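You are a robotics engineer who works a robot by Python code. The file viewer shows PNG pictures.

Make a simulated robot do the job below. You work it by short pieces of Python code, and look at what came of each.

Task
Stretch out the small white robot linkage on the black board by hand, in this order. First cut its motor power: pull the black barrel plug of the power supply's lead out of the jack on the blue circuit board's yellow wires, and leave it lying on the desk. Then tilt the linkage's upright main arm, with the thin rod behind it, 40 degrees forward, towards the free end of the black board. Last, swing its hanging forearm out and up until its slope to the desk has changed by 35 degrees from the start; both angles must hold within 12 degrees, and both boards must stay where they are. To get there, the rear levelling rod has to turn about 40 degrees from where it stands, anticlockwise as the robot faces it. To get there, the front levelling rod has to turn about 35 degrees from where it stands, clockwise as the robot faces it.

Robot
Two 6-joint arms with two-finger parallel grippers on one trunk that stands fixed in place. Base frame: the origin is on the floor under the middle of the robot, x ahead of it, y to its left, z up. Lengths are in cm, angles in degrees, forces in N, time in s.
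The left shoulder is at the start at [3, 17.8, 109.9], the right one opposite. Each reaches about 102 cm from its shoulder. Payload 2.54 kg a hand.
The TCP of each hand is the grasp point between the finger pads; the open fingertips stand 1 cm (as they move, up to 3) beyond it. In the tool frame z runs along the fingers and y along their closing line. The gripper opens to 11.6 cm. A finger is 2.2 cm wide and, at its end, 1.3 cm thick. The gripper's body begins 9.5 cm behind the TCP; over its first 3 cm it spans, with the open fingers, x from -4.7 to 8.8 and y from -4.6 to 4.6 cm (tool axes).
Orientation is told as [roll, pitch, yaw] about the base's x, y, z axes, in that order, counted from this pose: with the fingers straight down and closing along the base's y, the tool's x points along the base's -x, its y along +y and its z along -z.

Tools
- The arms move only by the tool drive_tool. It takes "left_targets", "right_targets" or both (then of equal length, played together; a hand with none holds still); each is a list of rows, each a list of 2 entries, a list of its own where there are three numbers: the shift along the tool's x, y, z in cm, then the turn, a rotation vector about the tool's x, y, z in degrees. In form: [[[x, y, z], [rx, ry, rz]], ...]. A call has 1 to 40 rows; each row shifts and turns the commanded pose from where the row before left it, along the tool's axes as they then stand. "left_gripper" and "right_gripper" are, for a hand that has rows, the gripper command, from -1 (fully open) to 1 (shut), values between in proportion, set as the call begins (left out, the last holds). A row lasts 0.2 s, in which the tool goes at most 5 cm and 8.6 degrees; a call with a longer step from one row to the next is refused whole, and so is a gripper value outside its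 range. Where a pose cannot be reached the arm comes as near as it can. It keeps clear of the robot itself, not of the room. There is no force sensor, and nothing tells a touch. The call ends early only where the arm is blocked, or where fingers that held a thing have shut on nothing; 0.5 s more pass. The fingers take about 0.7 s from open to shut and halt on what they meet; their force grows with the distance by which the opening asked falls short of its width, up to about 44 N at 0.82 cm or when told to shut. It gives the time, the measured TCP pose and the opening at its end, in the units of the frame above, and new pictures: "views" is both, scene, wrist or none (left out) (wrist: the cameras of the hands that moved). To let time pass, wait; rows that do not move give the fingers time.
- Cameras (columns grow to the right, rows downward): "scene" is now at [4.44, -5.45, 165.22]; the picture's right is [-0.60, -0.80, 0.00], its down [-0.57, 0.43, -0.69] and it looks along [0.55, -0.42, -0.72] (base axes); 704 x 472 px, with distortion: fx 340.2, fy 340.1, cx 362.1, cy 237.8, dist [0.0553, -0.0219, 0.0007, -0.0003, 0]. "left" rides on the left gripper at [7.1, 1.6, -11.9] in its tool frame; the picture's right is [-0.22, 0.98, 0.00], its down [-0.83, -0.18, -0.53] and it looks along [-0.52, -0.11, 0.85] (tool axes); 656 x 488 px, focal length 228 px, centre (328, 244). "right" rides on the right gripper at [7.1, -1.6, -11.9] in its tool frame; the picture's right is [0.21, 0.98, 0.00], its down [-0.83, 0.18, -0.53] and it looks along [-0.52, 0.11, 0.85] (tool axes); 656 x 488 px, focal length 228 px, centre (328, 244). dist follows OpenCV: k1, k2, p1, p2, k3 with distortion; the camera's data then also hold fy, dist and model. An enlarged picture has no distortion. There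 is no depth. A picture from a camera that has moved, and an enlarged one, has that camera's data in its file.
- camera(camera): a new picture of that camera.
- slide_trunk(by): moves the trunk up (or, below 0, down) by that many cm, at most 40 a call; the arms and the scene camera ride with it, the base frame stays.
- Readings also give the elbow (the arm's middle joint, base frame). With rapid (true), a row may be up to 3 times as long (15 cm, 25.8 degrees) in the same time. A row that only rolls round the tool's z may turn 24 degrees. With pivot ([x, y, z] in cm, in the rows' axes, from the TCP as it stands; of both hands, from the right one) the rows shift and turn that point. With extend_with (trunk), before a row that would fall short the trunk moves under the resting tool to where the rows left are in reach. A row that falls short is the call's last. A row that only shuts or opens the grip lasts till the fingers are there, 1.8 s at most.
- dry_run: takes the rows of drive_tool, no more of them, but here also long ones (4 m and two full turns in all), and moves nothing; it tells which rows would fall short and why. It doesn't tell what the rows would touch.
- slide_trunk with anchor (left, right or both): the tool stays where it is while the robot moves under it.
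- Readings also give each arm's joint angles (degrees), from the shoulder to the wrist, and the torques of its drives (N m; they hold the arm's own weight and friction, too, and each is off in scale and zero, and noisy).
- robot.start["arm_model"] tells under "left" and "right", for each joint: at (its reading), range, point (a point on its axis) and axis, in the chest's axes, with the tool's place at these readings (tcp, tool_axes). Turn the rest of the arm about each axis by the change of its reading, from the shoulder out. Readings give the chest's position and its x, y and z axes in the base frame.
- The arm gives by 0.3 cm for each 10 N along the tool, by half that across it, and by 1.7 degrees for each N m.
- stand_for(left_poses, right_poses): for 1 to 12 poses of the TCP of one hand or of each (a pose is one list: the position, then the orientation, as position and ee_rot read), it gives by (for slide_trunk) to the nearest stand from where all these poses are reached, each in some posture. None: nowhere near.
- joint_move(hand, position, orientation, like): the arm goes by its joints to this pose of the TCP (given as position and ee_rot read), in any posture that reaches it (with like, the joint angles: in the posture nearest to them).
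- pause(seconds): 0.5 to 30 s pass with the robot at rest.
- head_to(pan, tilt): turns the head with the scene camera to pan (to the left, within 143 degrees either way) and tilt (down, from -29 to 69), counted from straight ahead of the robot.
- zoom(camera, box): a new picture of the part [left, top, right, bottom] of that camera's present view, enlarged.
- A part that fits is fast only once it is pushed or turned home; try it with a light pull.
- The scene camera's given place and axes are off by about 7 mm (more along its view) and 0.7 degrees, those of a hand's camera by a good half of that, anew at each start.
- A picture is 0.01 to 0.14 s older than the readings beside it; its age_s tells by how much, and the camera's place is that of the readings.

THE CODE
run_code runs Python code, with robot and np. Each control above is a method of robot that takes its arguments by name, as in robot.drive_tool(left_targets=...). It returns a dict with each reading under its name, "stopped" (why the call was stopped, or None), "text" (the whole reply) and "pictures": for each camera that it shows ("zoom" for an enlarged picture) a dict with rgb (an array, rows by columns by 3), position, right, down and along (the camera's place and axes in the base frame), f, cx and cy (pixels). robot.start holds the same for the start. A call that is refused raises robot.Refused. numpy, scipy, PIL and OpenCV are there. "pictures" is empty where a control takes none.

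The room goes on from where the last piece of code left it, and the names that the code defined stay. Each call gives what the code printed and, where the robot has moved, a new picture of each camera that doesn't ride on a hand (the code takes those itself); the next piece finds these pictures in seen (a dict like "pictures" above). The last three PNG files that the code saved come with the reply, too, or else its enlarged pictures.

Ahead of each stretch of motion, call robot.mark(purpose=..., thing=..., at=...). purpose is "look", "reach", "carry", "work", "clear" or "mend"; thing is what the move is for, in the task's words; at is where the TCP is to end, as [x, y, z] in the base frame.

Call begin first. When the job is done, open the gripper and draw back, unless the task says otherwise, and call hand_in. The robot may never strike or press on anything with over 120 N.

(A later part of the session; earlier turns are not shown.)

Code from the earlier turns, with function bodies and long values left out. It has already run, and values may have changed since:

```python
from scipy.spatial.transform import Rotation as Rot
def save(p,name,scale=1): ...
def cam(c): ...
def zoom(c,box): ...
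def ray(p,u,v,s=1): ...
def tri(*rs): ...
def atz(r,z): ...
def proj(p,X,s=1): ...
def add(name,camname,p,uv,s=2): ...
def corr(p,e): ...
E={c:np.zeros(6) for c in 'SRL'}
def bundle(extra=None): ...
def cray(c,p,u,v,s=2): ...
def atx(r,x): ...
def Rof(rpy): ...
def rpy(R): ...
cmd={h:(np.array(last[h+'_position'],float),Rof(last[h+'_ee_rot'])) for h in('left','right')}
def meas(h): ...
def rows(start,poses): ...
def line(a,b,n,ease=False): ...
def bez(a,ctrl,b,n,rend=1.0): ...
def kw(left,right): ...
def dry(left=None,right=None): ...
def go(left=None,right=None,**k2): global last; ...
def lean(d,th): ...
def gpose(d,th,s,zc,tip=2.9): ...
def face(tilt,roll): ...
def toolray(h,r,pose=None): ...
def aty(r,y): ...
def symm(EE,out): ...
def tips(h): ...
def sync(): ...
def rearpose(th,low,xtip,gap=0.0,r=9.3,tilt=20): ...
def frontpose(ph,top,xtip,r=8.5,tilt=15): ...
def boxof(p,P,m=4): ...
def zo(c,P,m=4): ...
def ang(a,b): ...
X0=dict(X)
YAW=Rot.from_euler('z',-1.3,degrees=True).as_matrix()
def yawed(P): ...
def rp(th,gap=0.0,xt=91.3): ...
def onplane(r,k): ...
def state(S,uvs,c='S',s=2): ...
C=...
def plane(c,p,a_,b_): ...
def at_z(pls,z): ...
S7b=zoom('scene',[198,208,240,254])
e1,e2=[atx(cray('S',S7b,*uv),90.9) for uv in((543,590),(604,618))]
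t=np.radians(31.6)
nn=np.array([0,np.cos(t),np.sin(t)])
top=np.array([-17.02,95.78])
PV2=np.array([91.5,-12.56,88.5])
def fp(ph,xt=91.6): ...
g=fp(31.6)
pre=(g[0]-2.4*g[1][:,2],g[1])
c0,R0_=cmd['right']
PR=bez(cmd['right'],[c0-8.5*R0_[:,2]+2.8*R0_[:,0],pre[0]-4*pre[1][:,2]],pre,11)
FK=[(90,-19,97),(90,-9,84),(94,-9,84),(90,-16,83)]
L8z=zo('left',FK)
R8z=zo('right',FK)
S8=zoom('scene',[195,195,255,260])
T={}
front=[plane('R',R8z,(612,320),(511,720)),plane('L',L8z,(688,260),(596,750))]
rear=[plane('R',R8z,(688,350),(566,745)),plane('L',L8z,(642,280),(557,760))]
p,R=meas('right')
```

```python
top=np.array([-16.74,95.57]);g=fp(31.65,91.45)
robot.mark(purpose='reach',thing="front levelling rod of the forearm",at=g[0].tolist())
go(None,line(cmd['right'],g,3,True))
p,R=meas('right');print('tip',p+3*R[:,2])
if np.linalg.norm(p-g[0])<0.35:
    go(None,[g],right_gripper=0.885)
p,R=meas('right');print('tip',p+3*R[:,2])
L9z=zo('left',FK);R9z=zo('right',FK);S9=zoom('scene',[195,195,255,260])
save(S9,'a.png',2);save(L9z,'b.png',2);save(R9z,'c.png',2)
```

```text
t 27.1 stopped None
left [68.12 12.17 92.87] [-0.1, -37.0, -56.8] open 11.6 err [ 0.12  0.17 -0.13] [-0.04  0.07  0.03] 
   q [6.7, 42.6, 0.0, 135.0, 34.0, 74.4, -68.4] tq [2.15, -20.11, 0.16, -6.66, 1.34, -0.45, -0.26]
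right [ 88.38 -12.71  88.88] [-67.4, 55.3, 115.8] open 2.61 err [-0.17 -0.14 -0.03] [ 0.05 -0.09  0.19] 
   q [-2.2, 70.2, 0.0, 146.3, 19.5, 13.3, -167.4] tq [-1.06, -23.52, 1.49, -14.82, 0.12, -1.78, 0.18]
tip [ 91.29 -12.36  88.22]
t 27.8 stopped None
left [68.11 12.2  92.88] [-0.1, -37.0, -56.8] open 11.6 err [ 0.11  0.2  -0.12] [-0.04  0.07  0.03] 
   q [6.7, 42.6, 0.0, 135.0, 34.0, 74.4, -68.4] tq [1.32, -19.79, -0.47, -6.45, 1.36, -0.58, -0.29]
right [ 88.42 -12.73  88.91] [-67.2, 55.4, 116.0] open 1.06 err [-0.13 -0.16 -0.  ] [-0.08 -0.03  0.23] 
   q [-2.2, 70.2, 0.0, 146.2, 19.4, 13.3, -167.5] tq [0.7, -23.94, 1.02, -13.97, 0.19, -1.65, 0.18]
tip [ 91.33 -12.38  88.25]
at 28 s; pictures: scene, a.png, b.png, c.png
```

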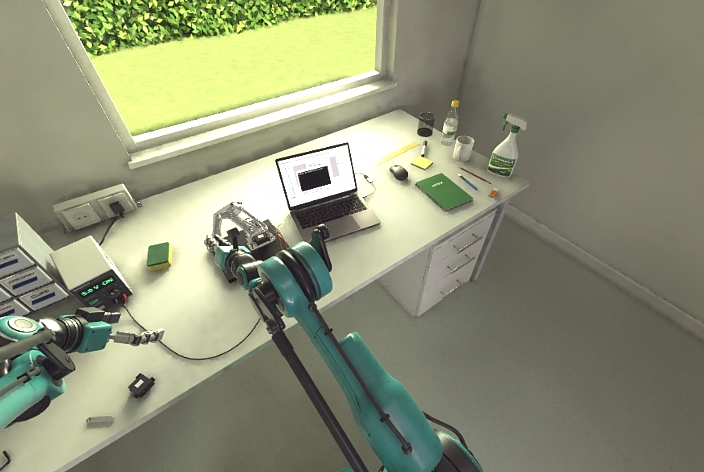

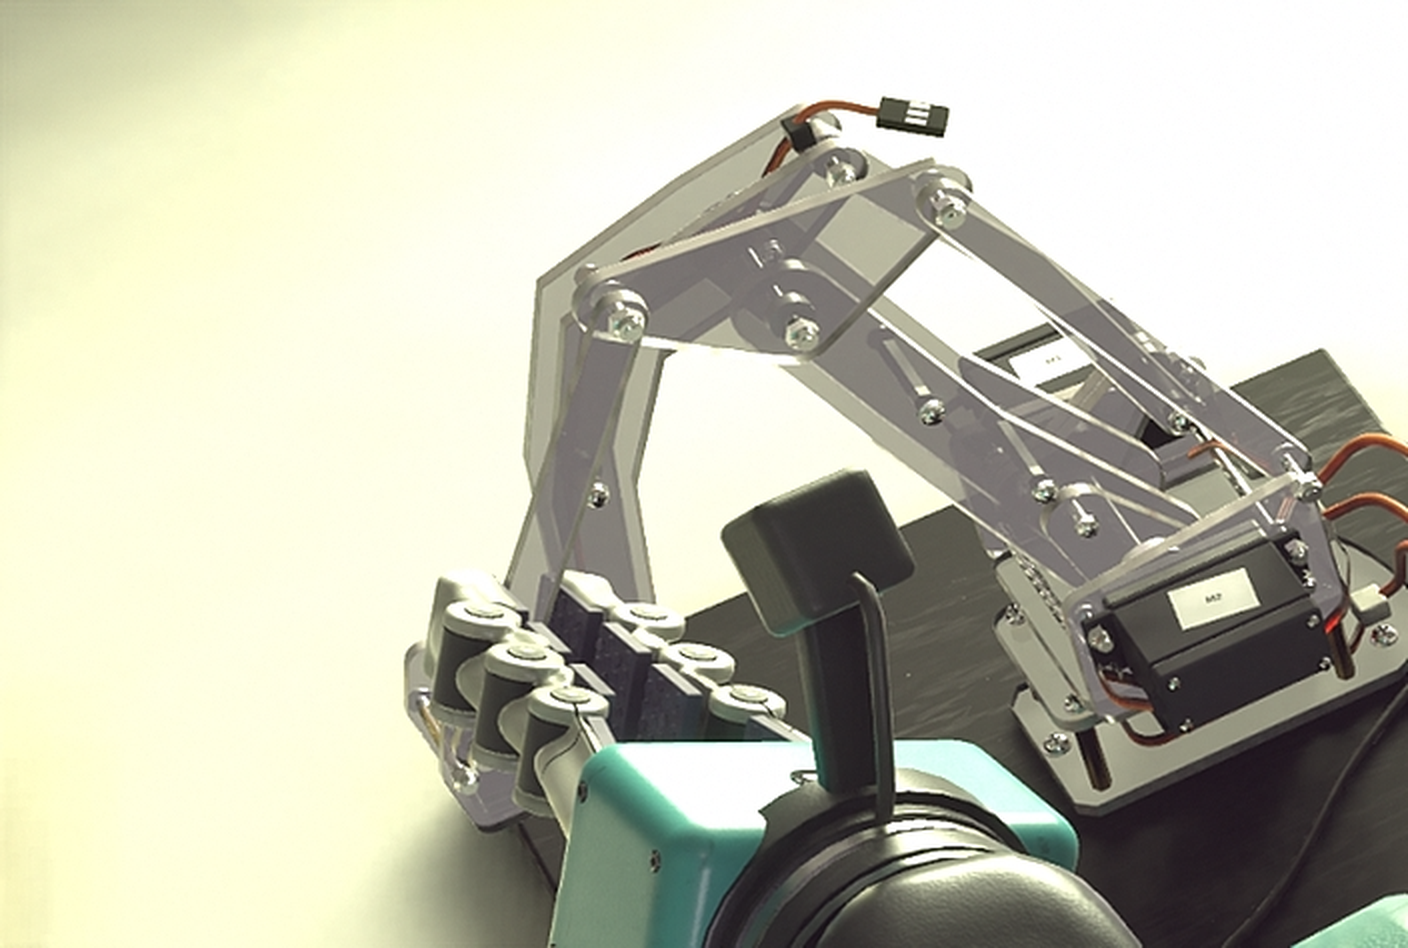

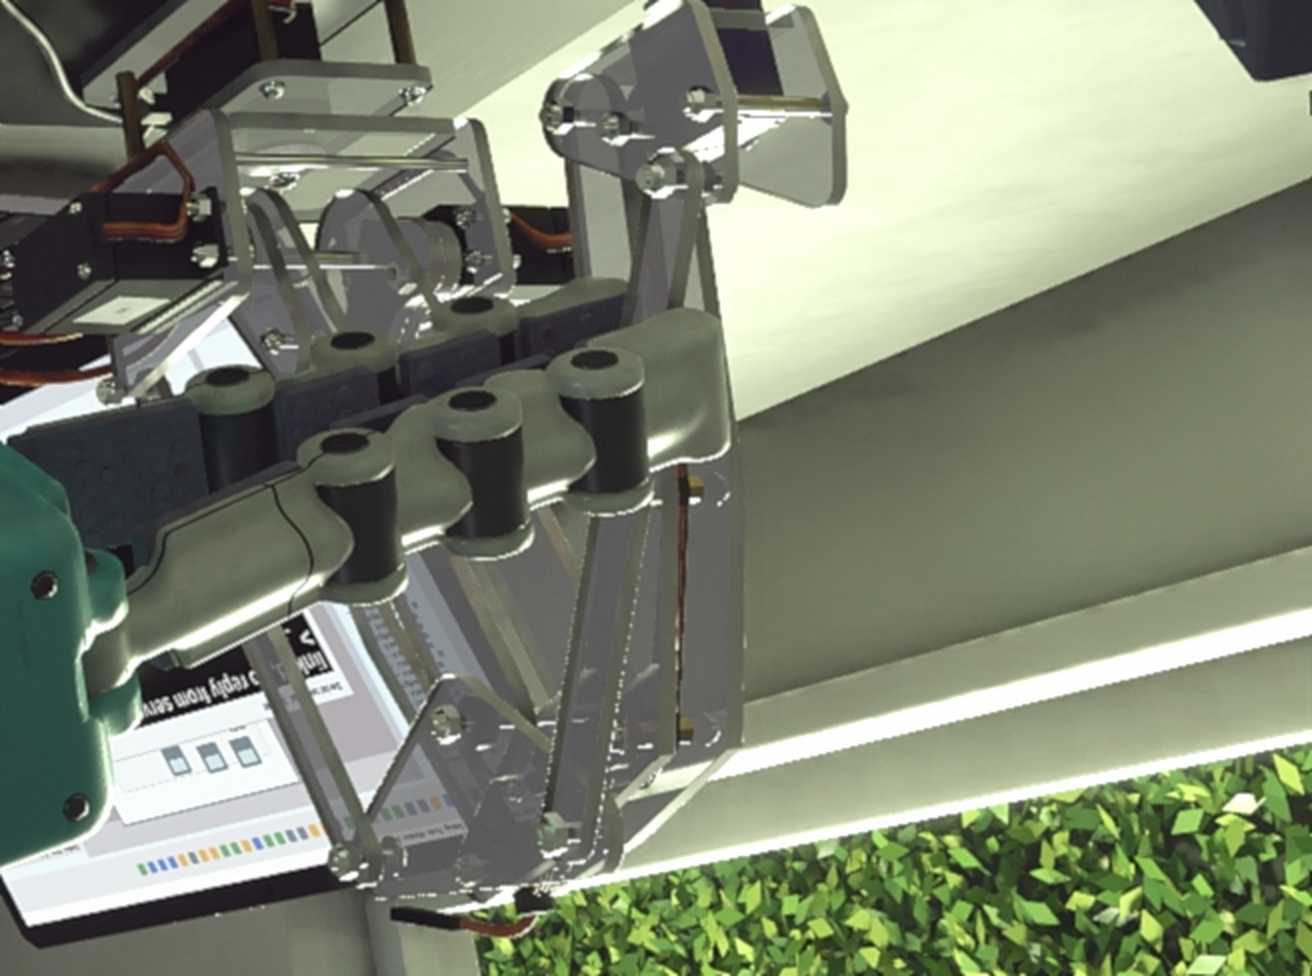

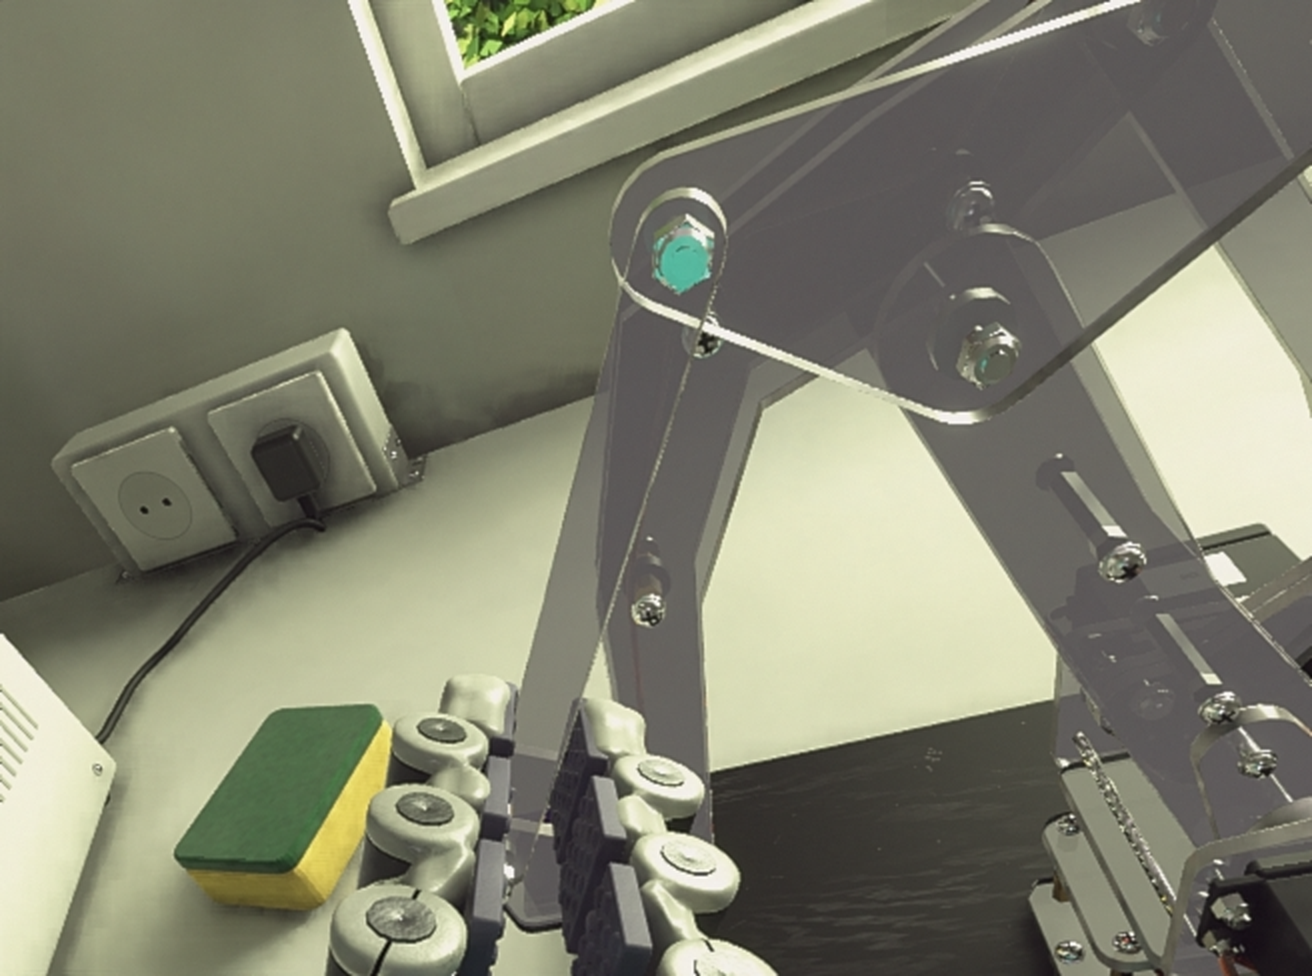

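```python
ts=np.arange(1,13)/12;ts=0.5*ts+0.5*(3*ts**2-2*ts**3)
arc=[fp(31.65+36*t,91.45) for t in ts]
robot.mark(purpose='work',thing="forearm: swing it out and up by the front levelling rod",at=arc[-1][0].tolist())
go(None,arc)
FK2=[(90,-30,84),(90,-24,97),(90,-5,92),(94,-5,87),(90,-22,76)]
L10z=zo('left',FK2);R10=cam('right');S10=zoom('scene',[180,190,280,270])
save(S10,'a.png',2);save(L10z,'b.png',2);save(R10,'c.png',2)
```

```text
t 30.6 stopped None
left [68.1  12.21 92.88] [-0.1, -37.0, -56.8] open 11.6 err [ 0.1   0.21 -0.12] [-0.04  0.07  0.03] 
   q [6.7, 42.6, 0.0, 135.0, 34.0, 74.4, -68.4] tq [2.41, -19.72, -0.04, -6.77, 1.3, -0.49, -0.2]
right [88.57 -9.42 92.51] [-83.5, 21.9, 105.0] open 1.06 err [-0.05  0.02 -0.08] [-0.44  0.29 -0.01] 
   q [-2.7, 69.4, 0.0, 145.7, 59.9, 11.4, -172.6] tq [1.36, -23.53, 1.04, -14.68, 0.66, -1.28, 0.26]
at 31 s; pictures: scene, a.png, b.png, c.png
```

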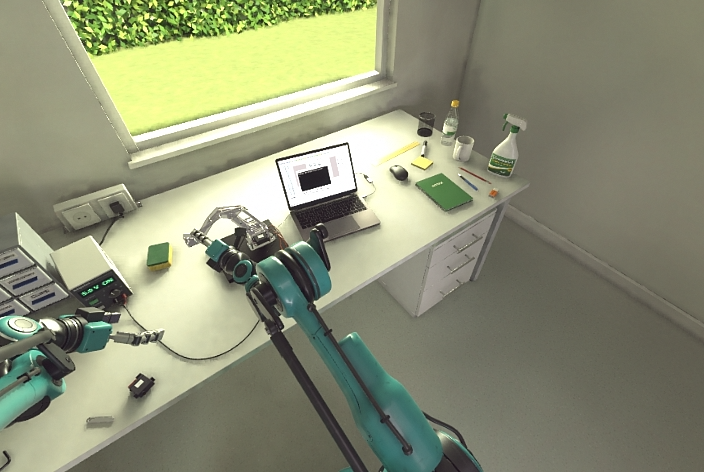

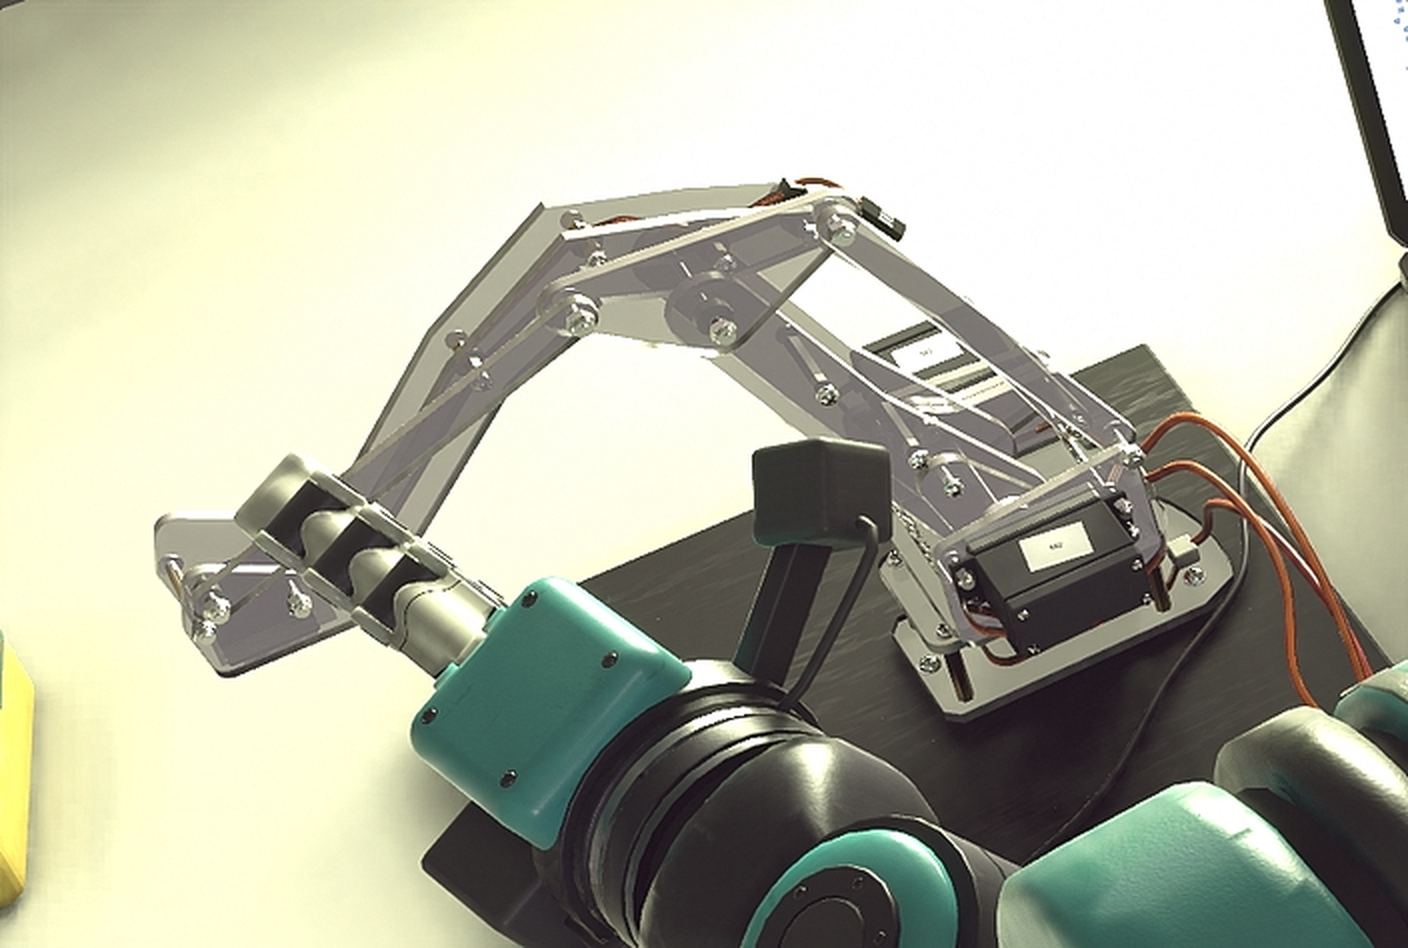

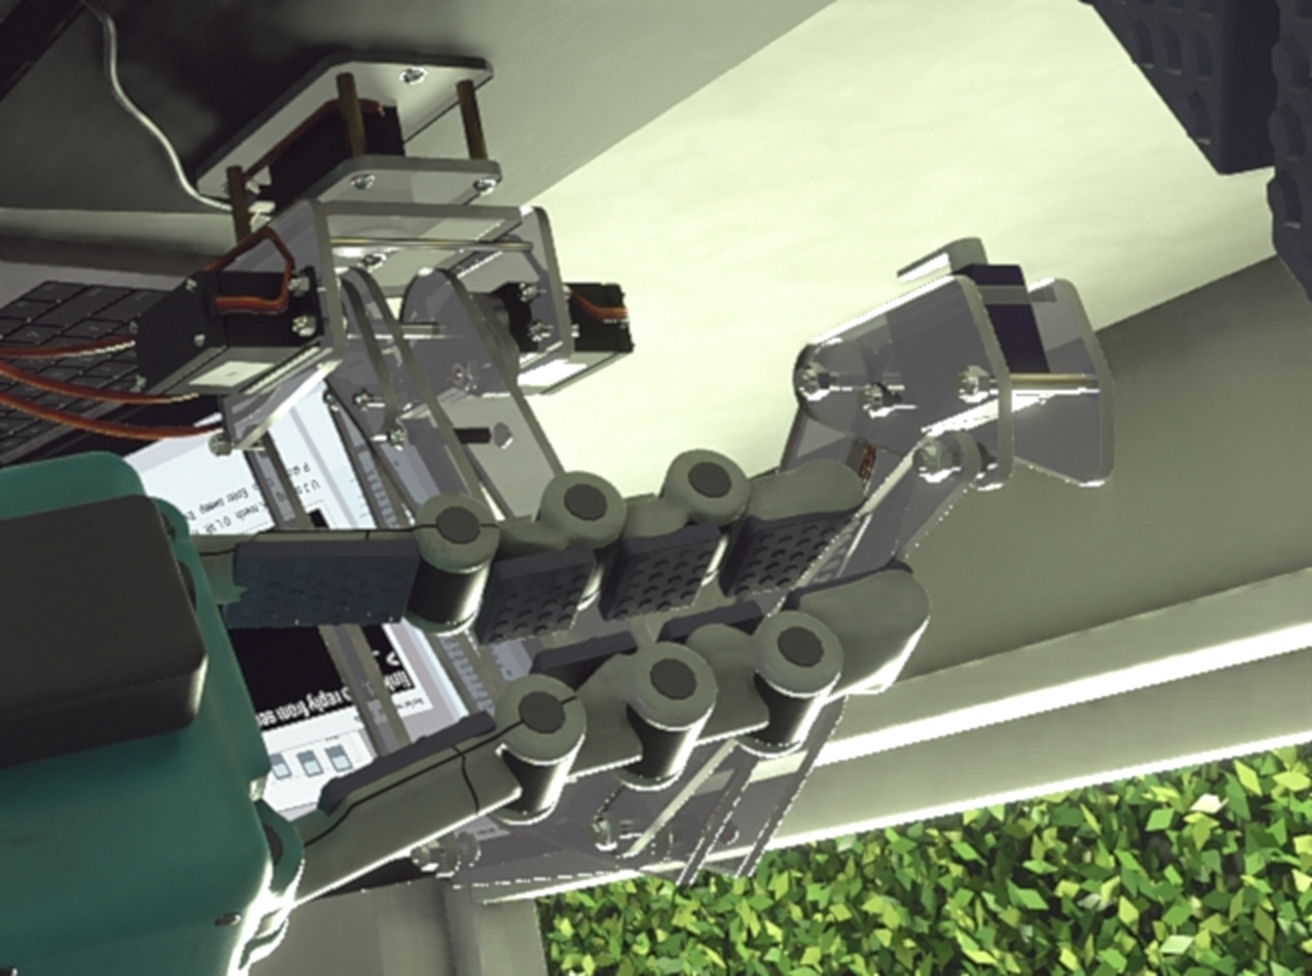

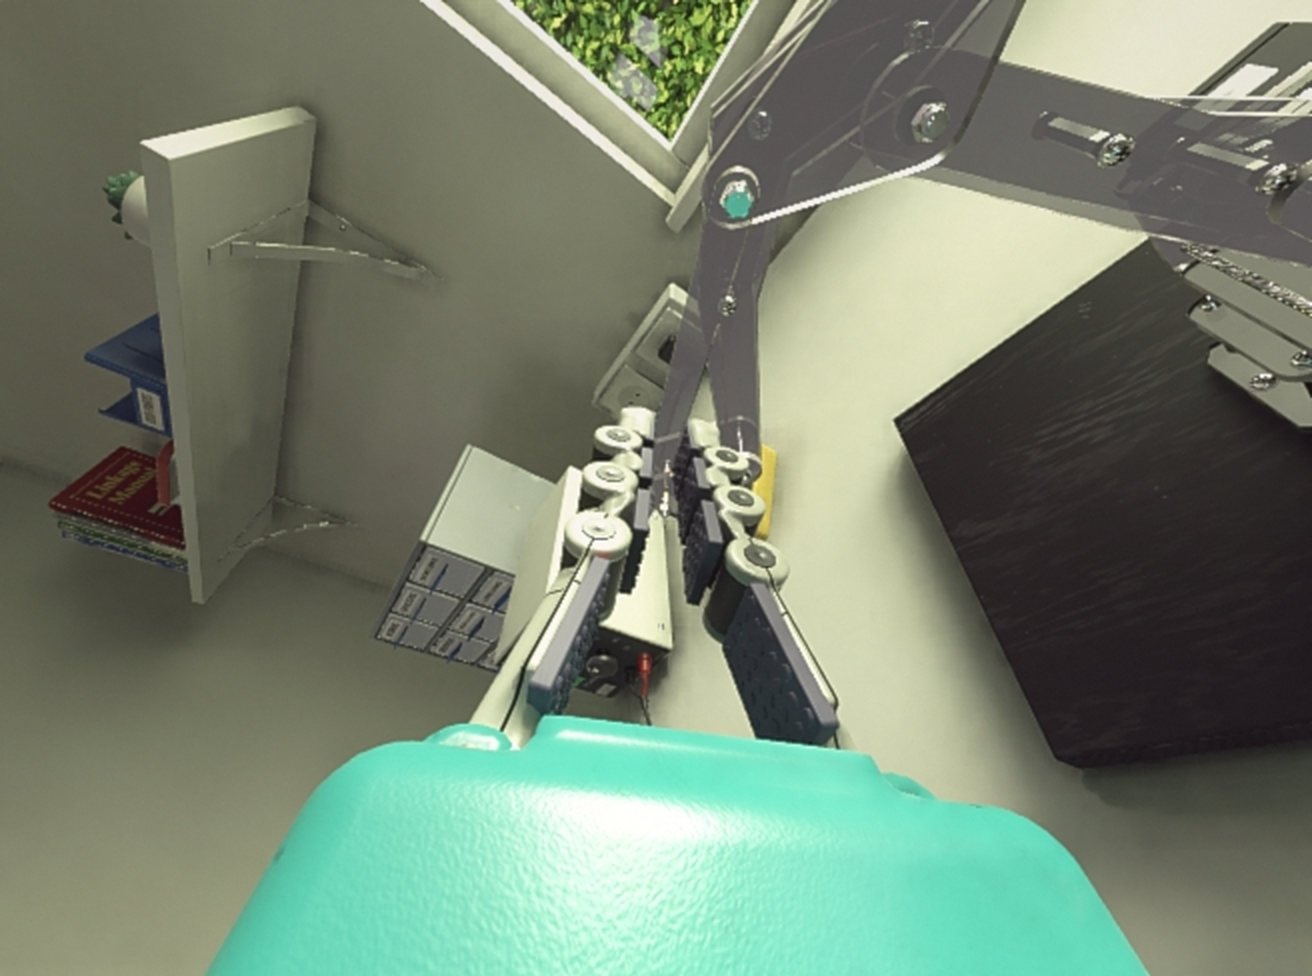

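```python
D_=state(S10,{'rrod_low':(1132,455),'rrod_top':(843,230),'frod_top':(581,320),'frod_low':(217,610)})
print('rear',ang(D_['rrod_low'],D_['rrod_top']),'front',ang(D_['frod_top'],D_['frod_low']))
c0,Rc=cmd['right']
Rend=Rot.from_rotvec(np.radians([0,20,0])).as_matrix()@Rot.from_rotvec(np.radians([10,0,0])).as_matrix()@Rc
endp=(np.array([72.,-14,100]),Rend)
PR=bez(cmd['right'],[c0-7*Rc[:,2]],endp,8)
dry(None,PR)
```

```text
rrod_low [ 88.81 -29.38  84.38]
   rrod_top [ 89.61 -23.72  95.4 ]
   frod_top [ 89.81 -16.81  95.82]
   frod_low [90.62 -6.19 91.04]
rear (np.float64(27.16857855050341), np.float64(12.390978921771604)) front (np.float64(65.76464608787238), np.float64(11.648980882449987))
right_targets 8 max step 3.0 cm 2.8 deg
every row is in reach
at 31 s; pictures: scene
```

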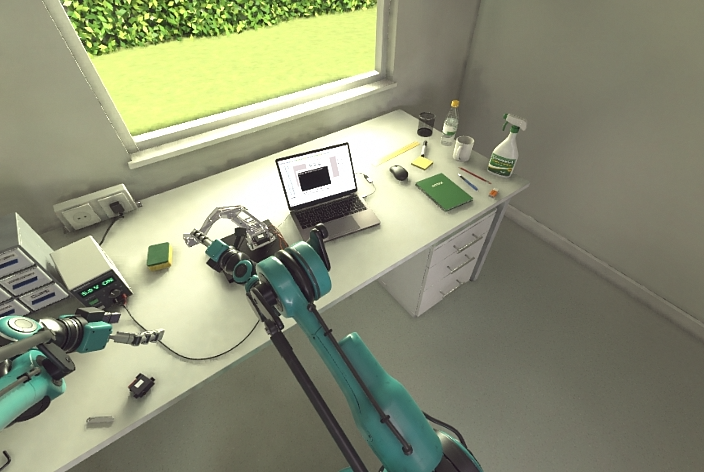

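```python
endp=(np.array([72.,-32,101]),Rend)
PR=bez(cmd['right'],[c0-12*Rc[:,2]],endp,9)
r=dry(None,PR)
if 'every row' in r['text']:
    robot.mark(purpose='clear',thing="front levelling rod of the forearm",at=endp[0].tolist())
    go(None,[cmd['right']],right_gripper=0.45)
    go(None,PR,right_gripper=-1)
S11=zoom('scene',[180,190,280,270]);S11b=zoom('scene',[110,180,340,380]);L11z=zo('left',FK2)
save(S11,'a.png',2);save(S11b,'b.png',2);save(L11z,'c.png',2)
```

```text
right_targets 9 max step 4.6 cm 2.5 deg
every row is in reach
t 31.4 stopped None
left [68.12 12.18 92.87] [-0.1, -37.0, -56.8] open 11.6 err [ 0.12  0.18 -0.13] [-0.04  0.07  0.03] 
   q [6.7, 42.6, 0.0, 135.0, 34.0, 74.4, -68.4] tq [1.82, -19.74, -0.34, -6.97, 1.37, -0.4, -0.18]
right [88.48 -9.63 92.45] [-84.0, 21.6, 104.9] open 3.19 err [-0.14 -0.19 -0.14] [-0.03 -0.08  0.07] 
   q [-2.6, 69.5, 0.0, 145.8, 61.5, 11.3, -173.8] tq [-0.86, -24.32, 1.12, -14.45, 0.53, -0.87, 0.12]
t 33.9 stopped None
left [68.14 12.14 92.86] [-0.1, -36.8, -56.8] open 11.6 err [ 0.14  0.14 -0.14] [0.12 0.18 0.03] 
   q [6.7, 42.7, 0.0, 135.0, 34.0, 74.4, -68.4] tq [0.94, -20.23, -0.38, -6.76, 1.36, -0.43, -0.19]
right [ 71.89 -31.86 100.85] [-67.3, 6.3, 107.4] open 11.55 err [-0.11  0.14 -0.15] [ 0.18 -0.22  0.2 ] 
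   q [22.9, 38.7, 0.0, 145.3, 56.0, 43.0, -160.6] tq [0.12, -18.62, 1.02, -13.66, 1.38, -0.87, 0.07]
at 34 s; pictures: scene, a.png, b.png, c.png
```

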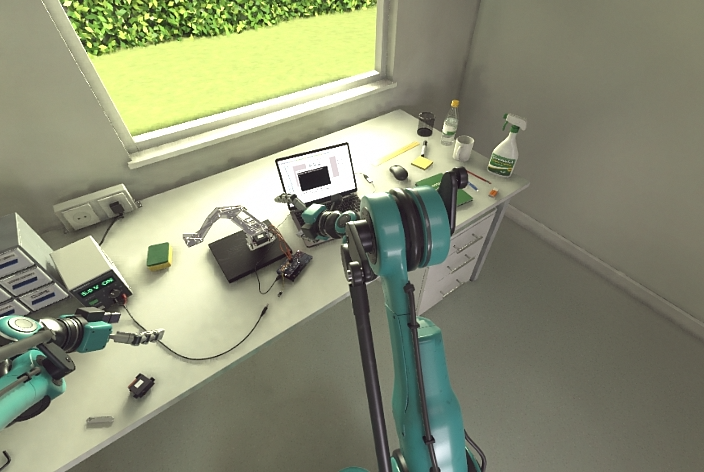

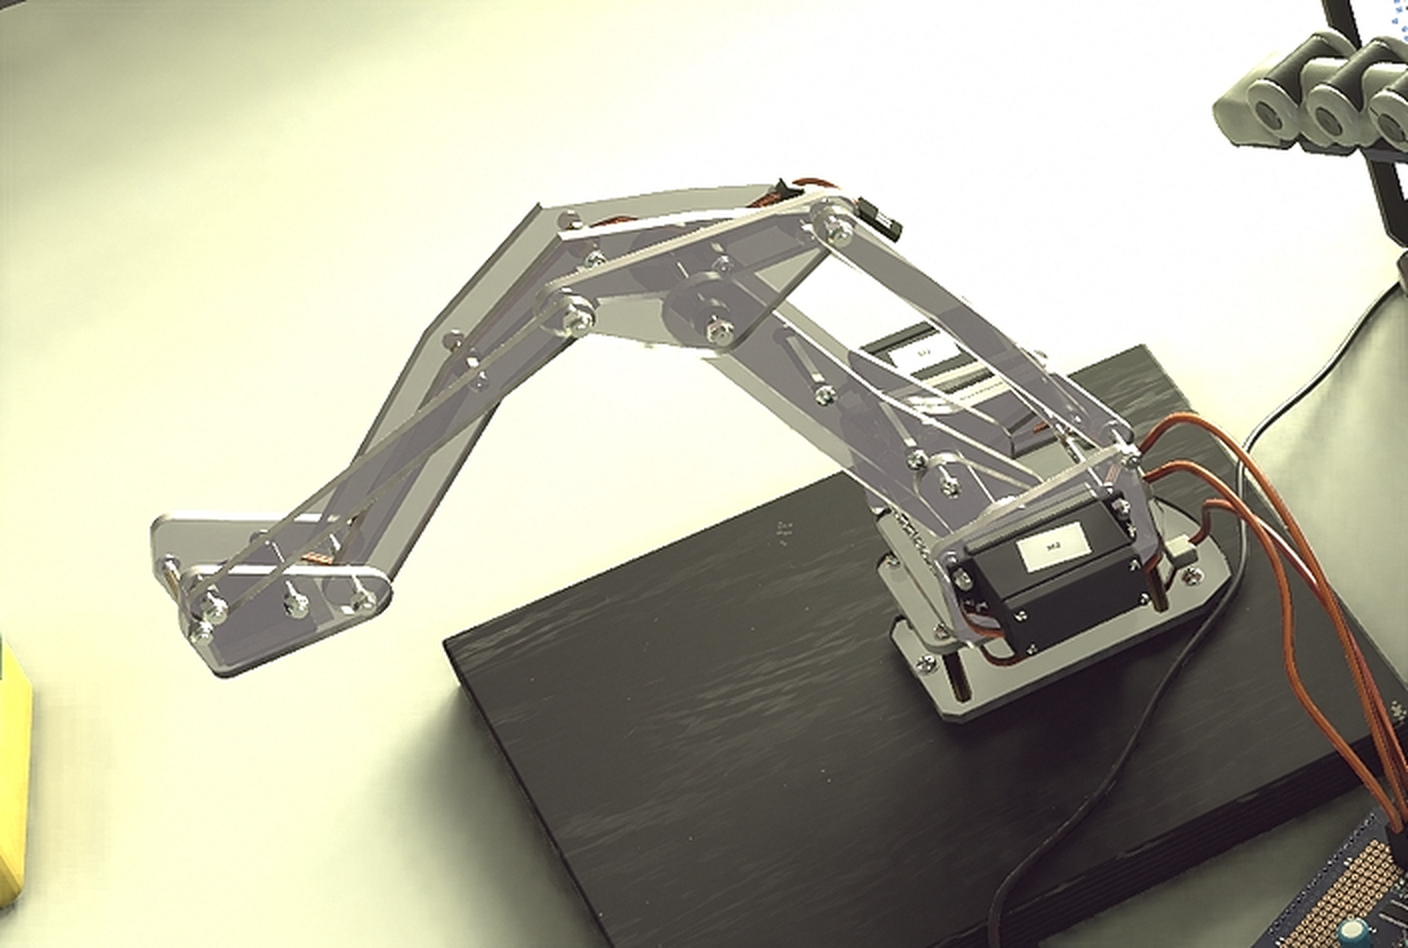

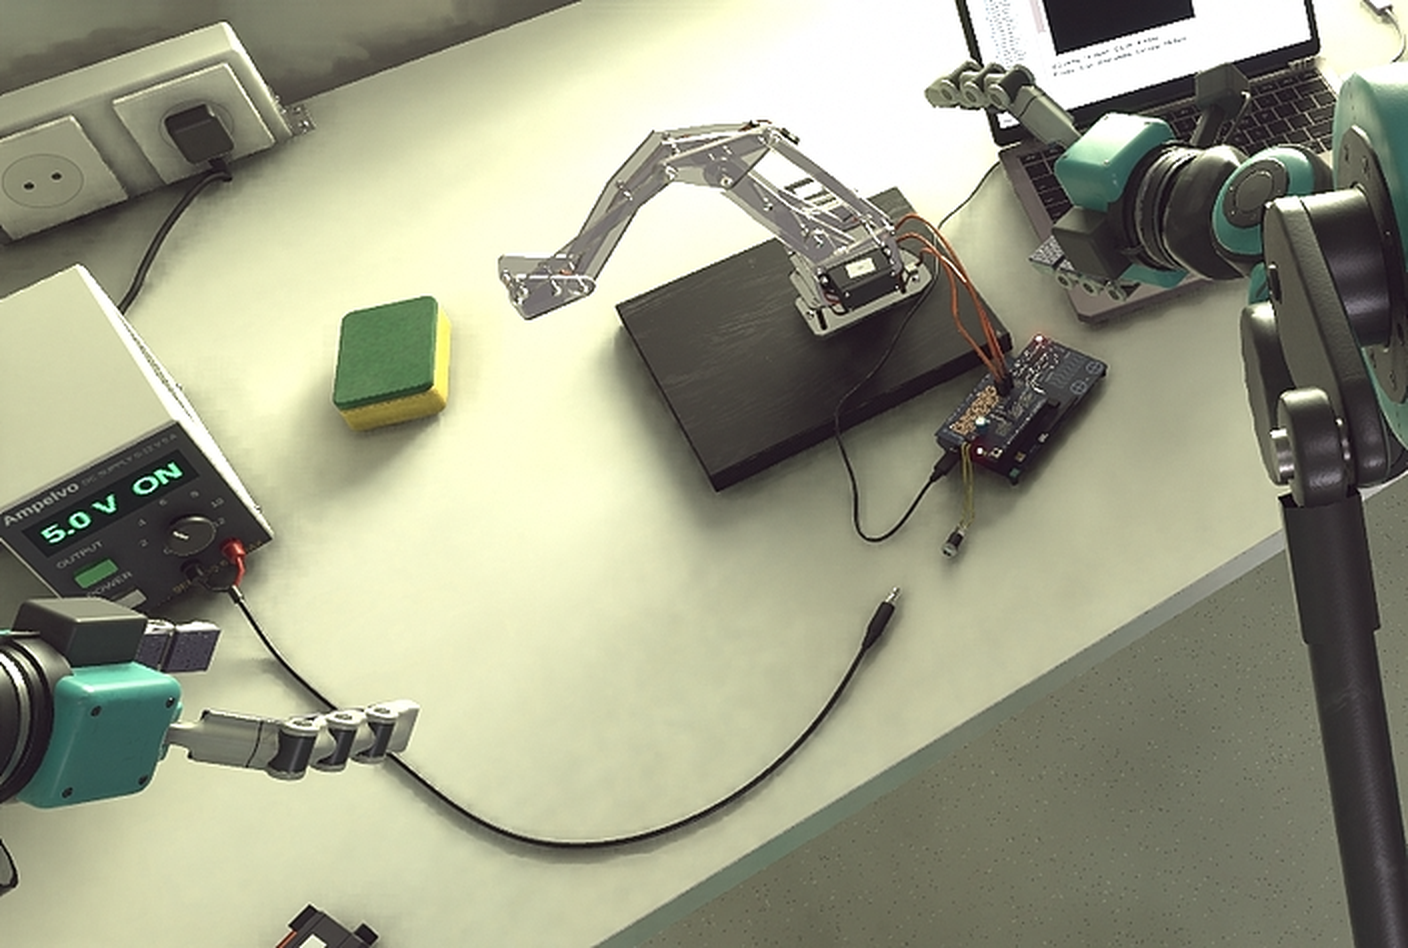

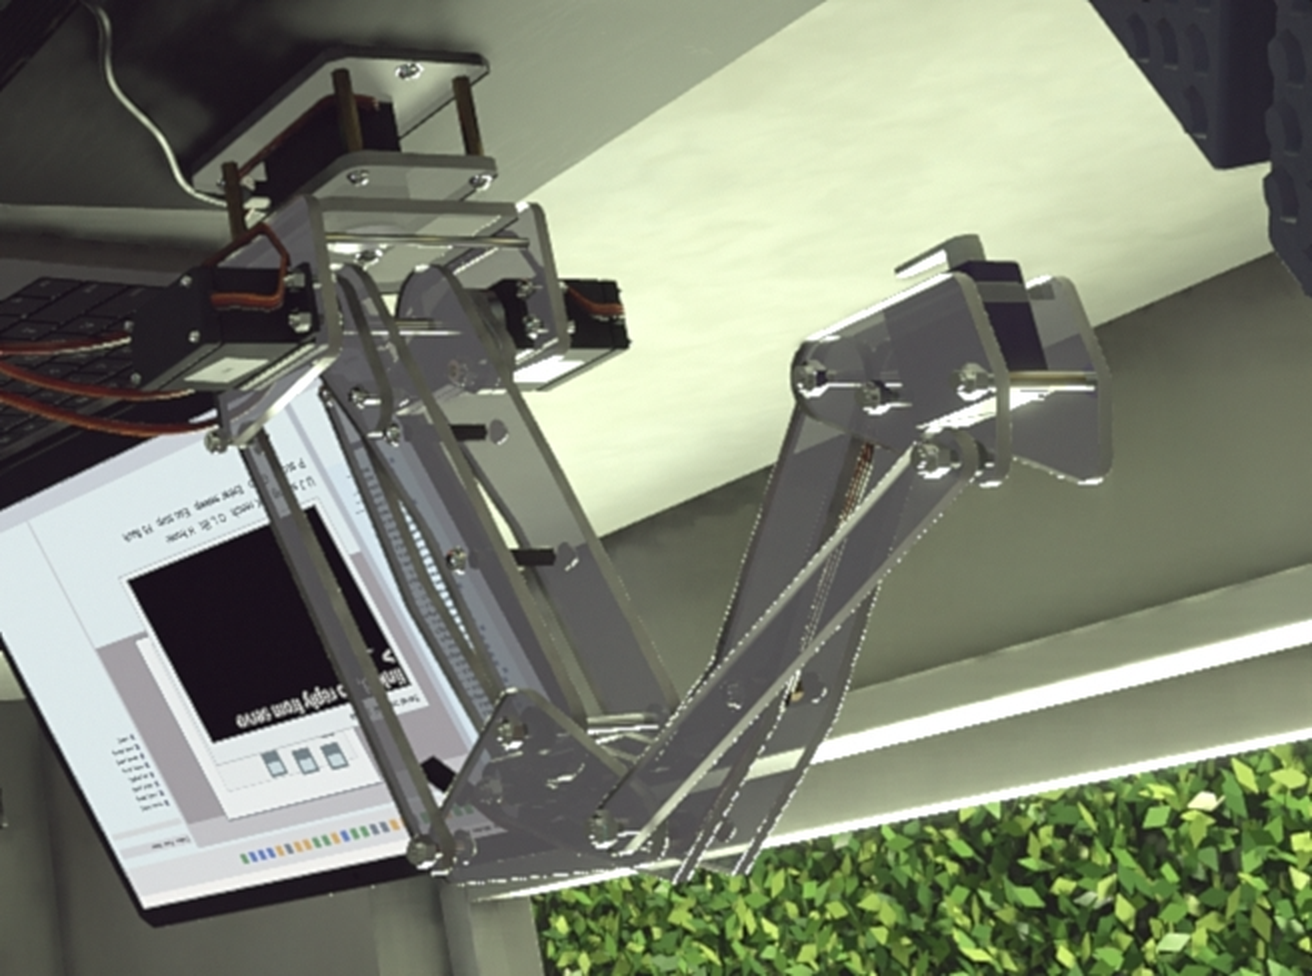

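```python
Fz={}
for k,(s_,l_) in {'rrod_low':((1129,455),(215,441)),'rrod_top':((840,231),(419,851)),'frod_top':((578,322),(601,828)),'frod_low':((214,611),(927,456))}.items():
    Fz[k],e=tri(cray('S',S11,*s_),cray('L',L11z,*l_));print(k,Fz[k],e)
print('main change',ang(Fz['rrod_low'],Fz['rrod_top'])[0]-ang(X0['rrod_low'],X0['rrod_top'])[0])
print('forearm change',ang(Fz['frod_top'],Fz['frod_low'])[0]-ang(X0['frod_top'],X0['frod_low'])[0])
for k,p,uv in(('b_fl',S11,(442,641)),('b_fr',S11,(1144,344)),('b_nl0',S11b,(716,491)),('led',S11b,(1039,339)),('btn',S11b,(1014,471))):
    print(k,'shift',atz(cray('S',p,*uv),X0[k][2])-X0[k])
print('gap plug tip - jack',np.linalg.norm(atz(cray('S',S11b,896,589),74.4)-atz(cray('S',S11b,949,551),74.45)))
```

```text
rrod_low [ 88.92 -29.42  84.18] [0.08 0.08]
rrod_top [ 89.7  -23.77  95.22] [0.08 0.08]
frod_top [ 89.93 -16.86  95.6 ] [0.08 0.08]
frod_low [90.7  -6.23 90.86] [0.1 0.1]
main change 40.018863664492585
forearm change 34.41164525846466
b_fl shift [0.06 0.02 0.  ]
b_fr shift [-0.05 -0.03  0.  ]
b_nl0 shift [0.17 0.07 0.  ]
led shift [-0.07  0.01  0.  ]
btn shift [ 0.2  -0.02  0.  ]
gap plug tip - jack 4.240368637392595
at 34 s; pictures: none, as the robot has not moved
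```

Request:
hand_in()

```text
Handed in.
```

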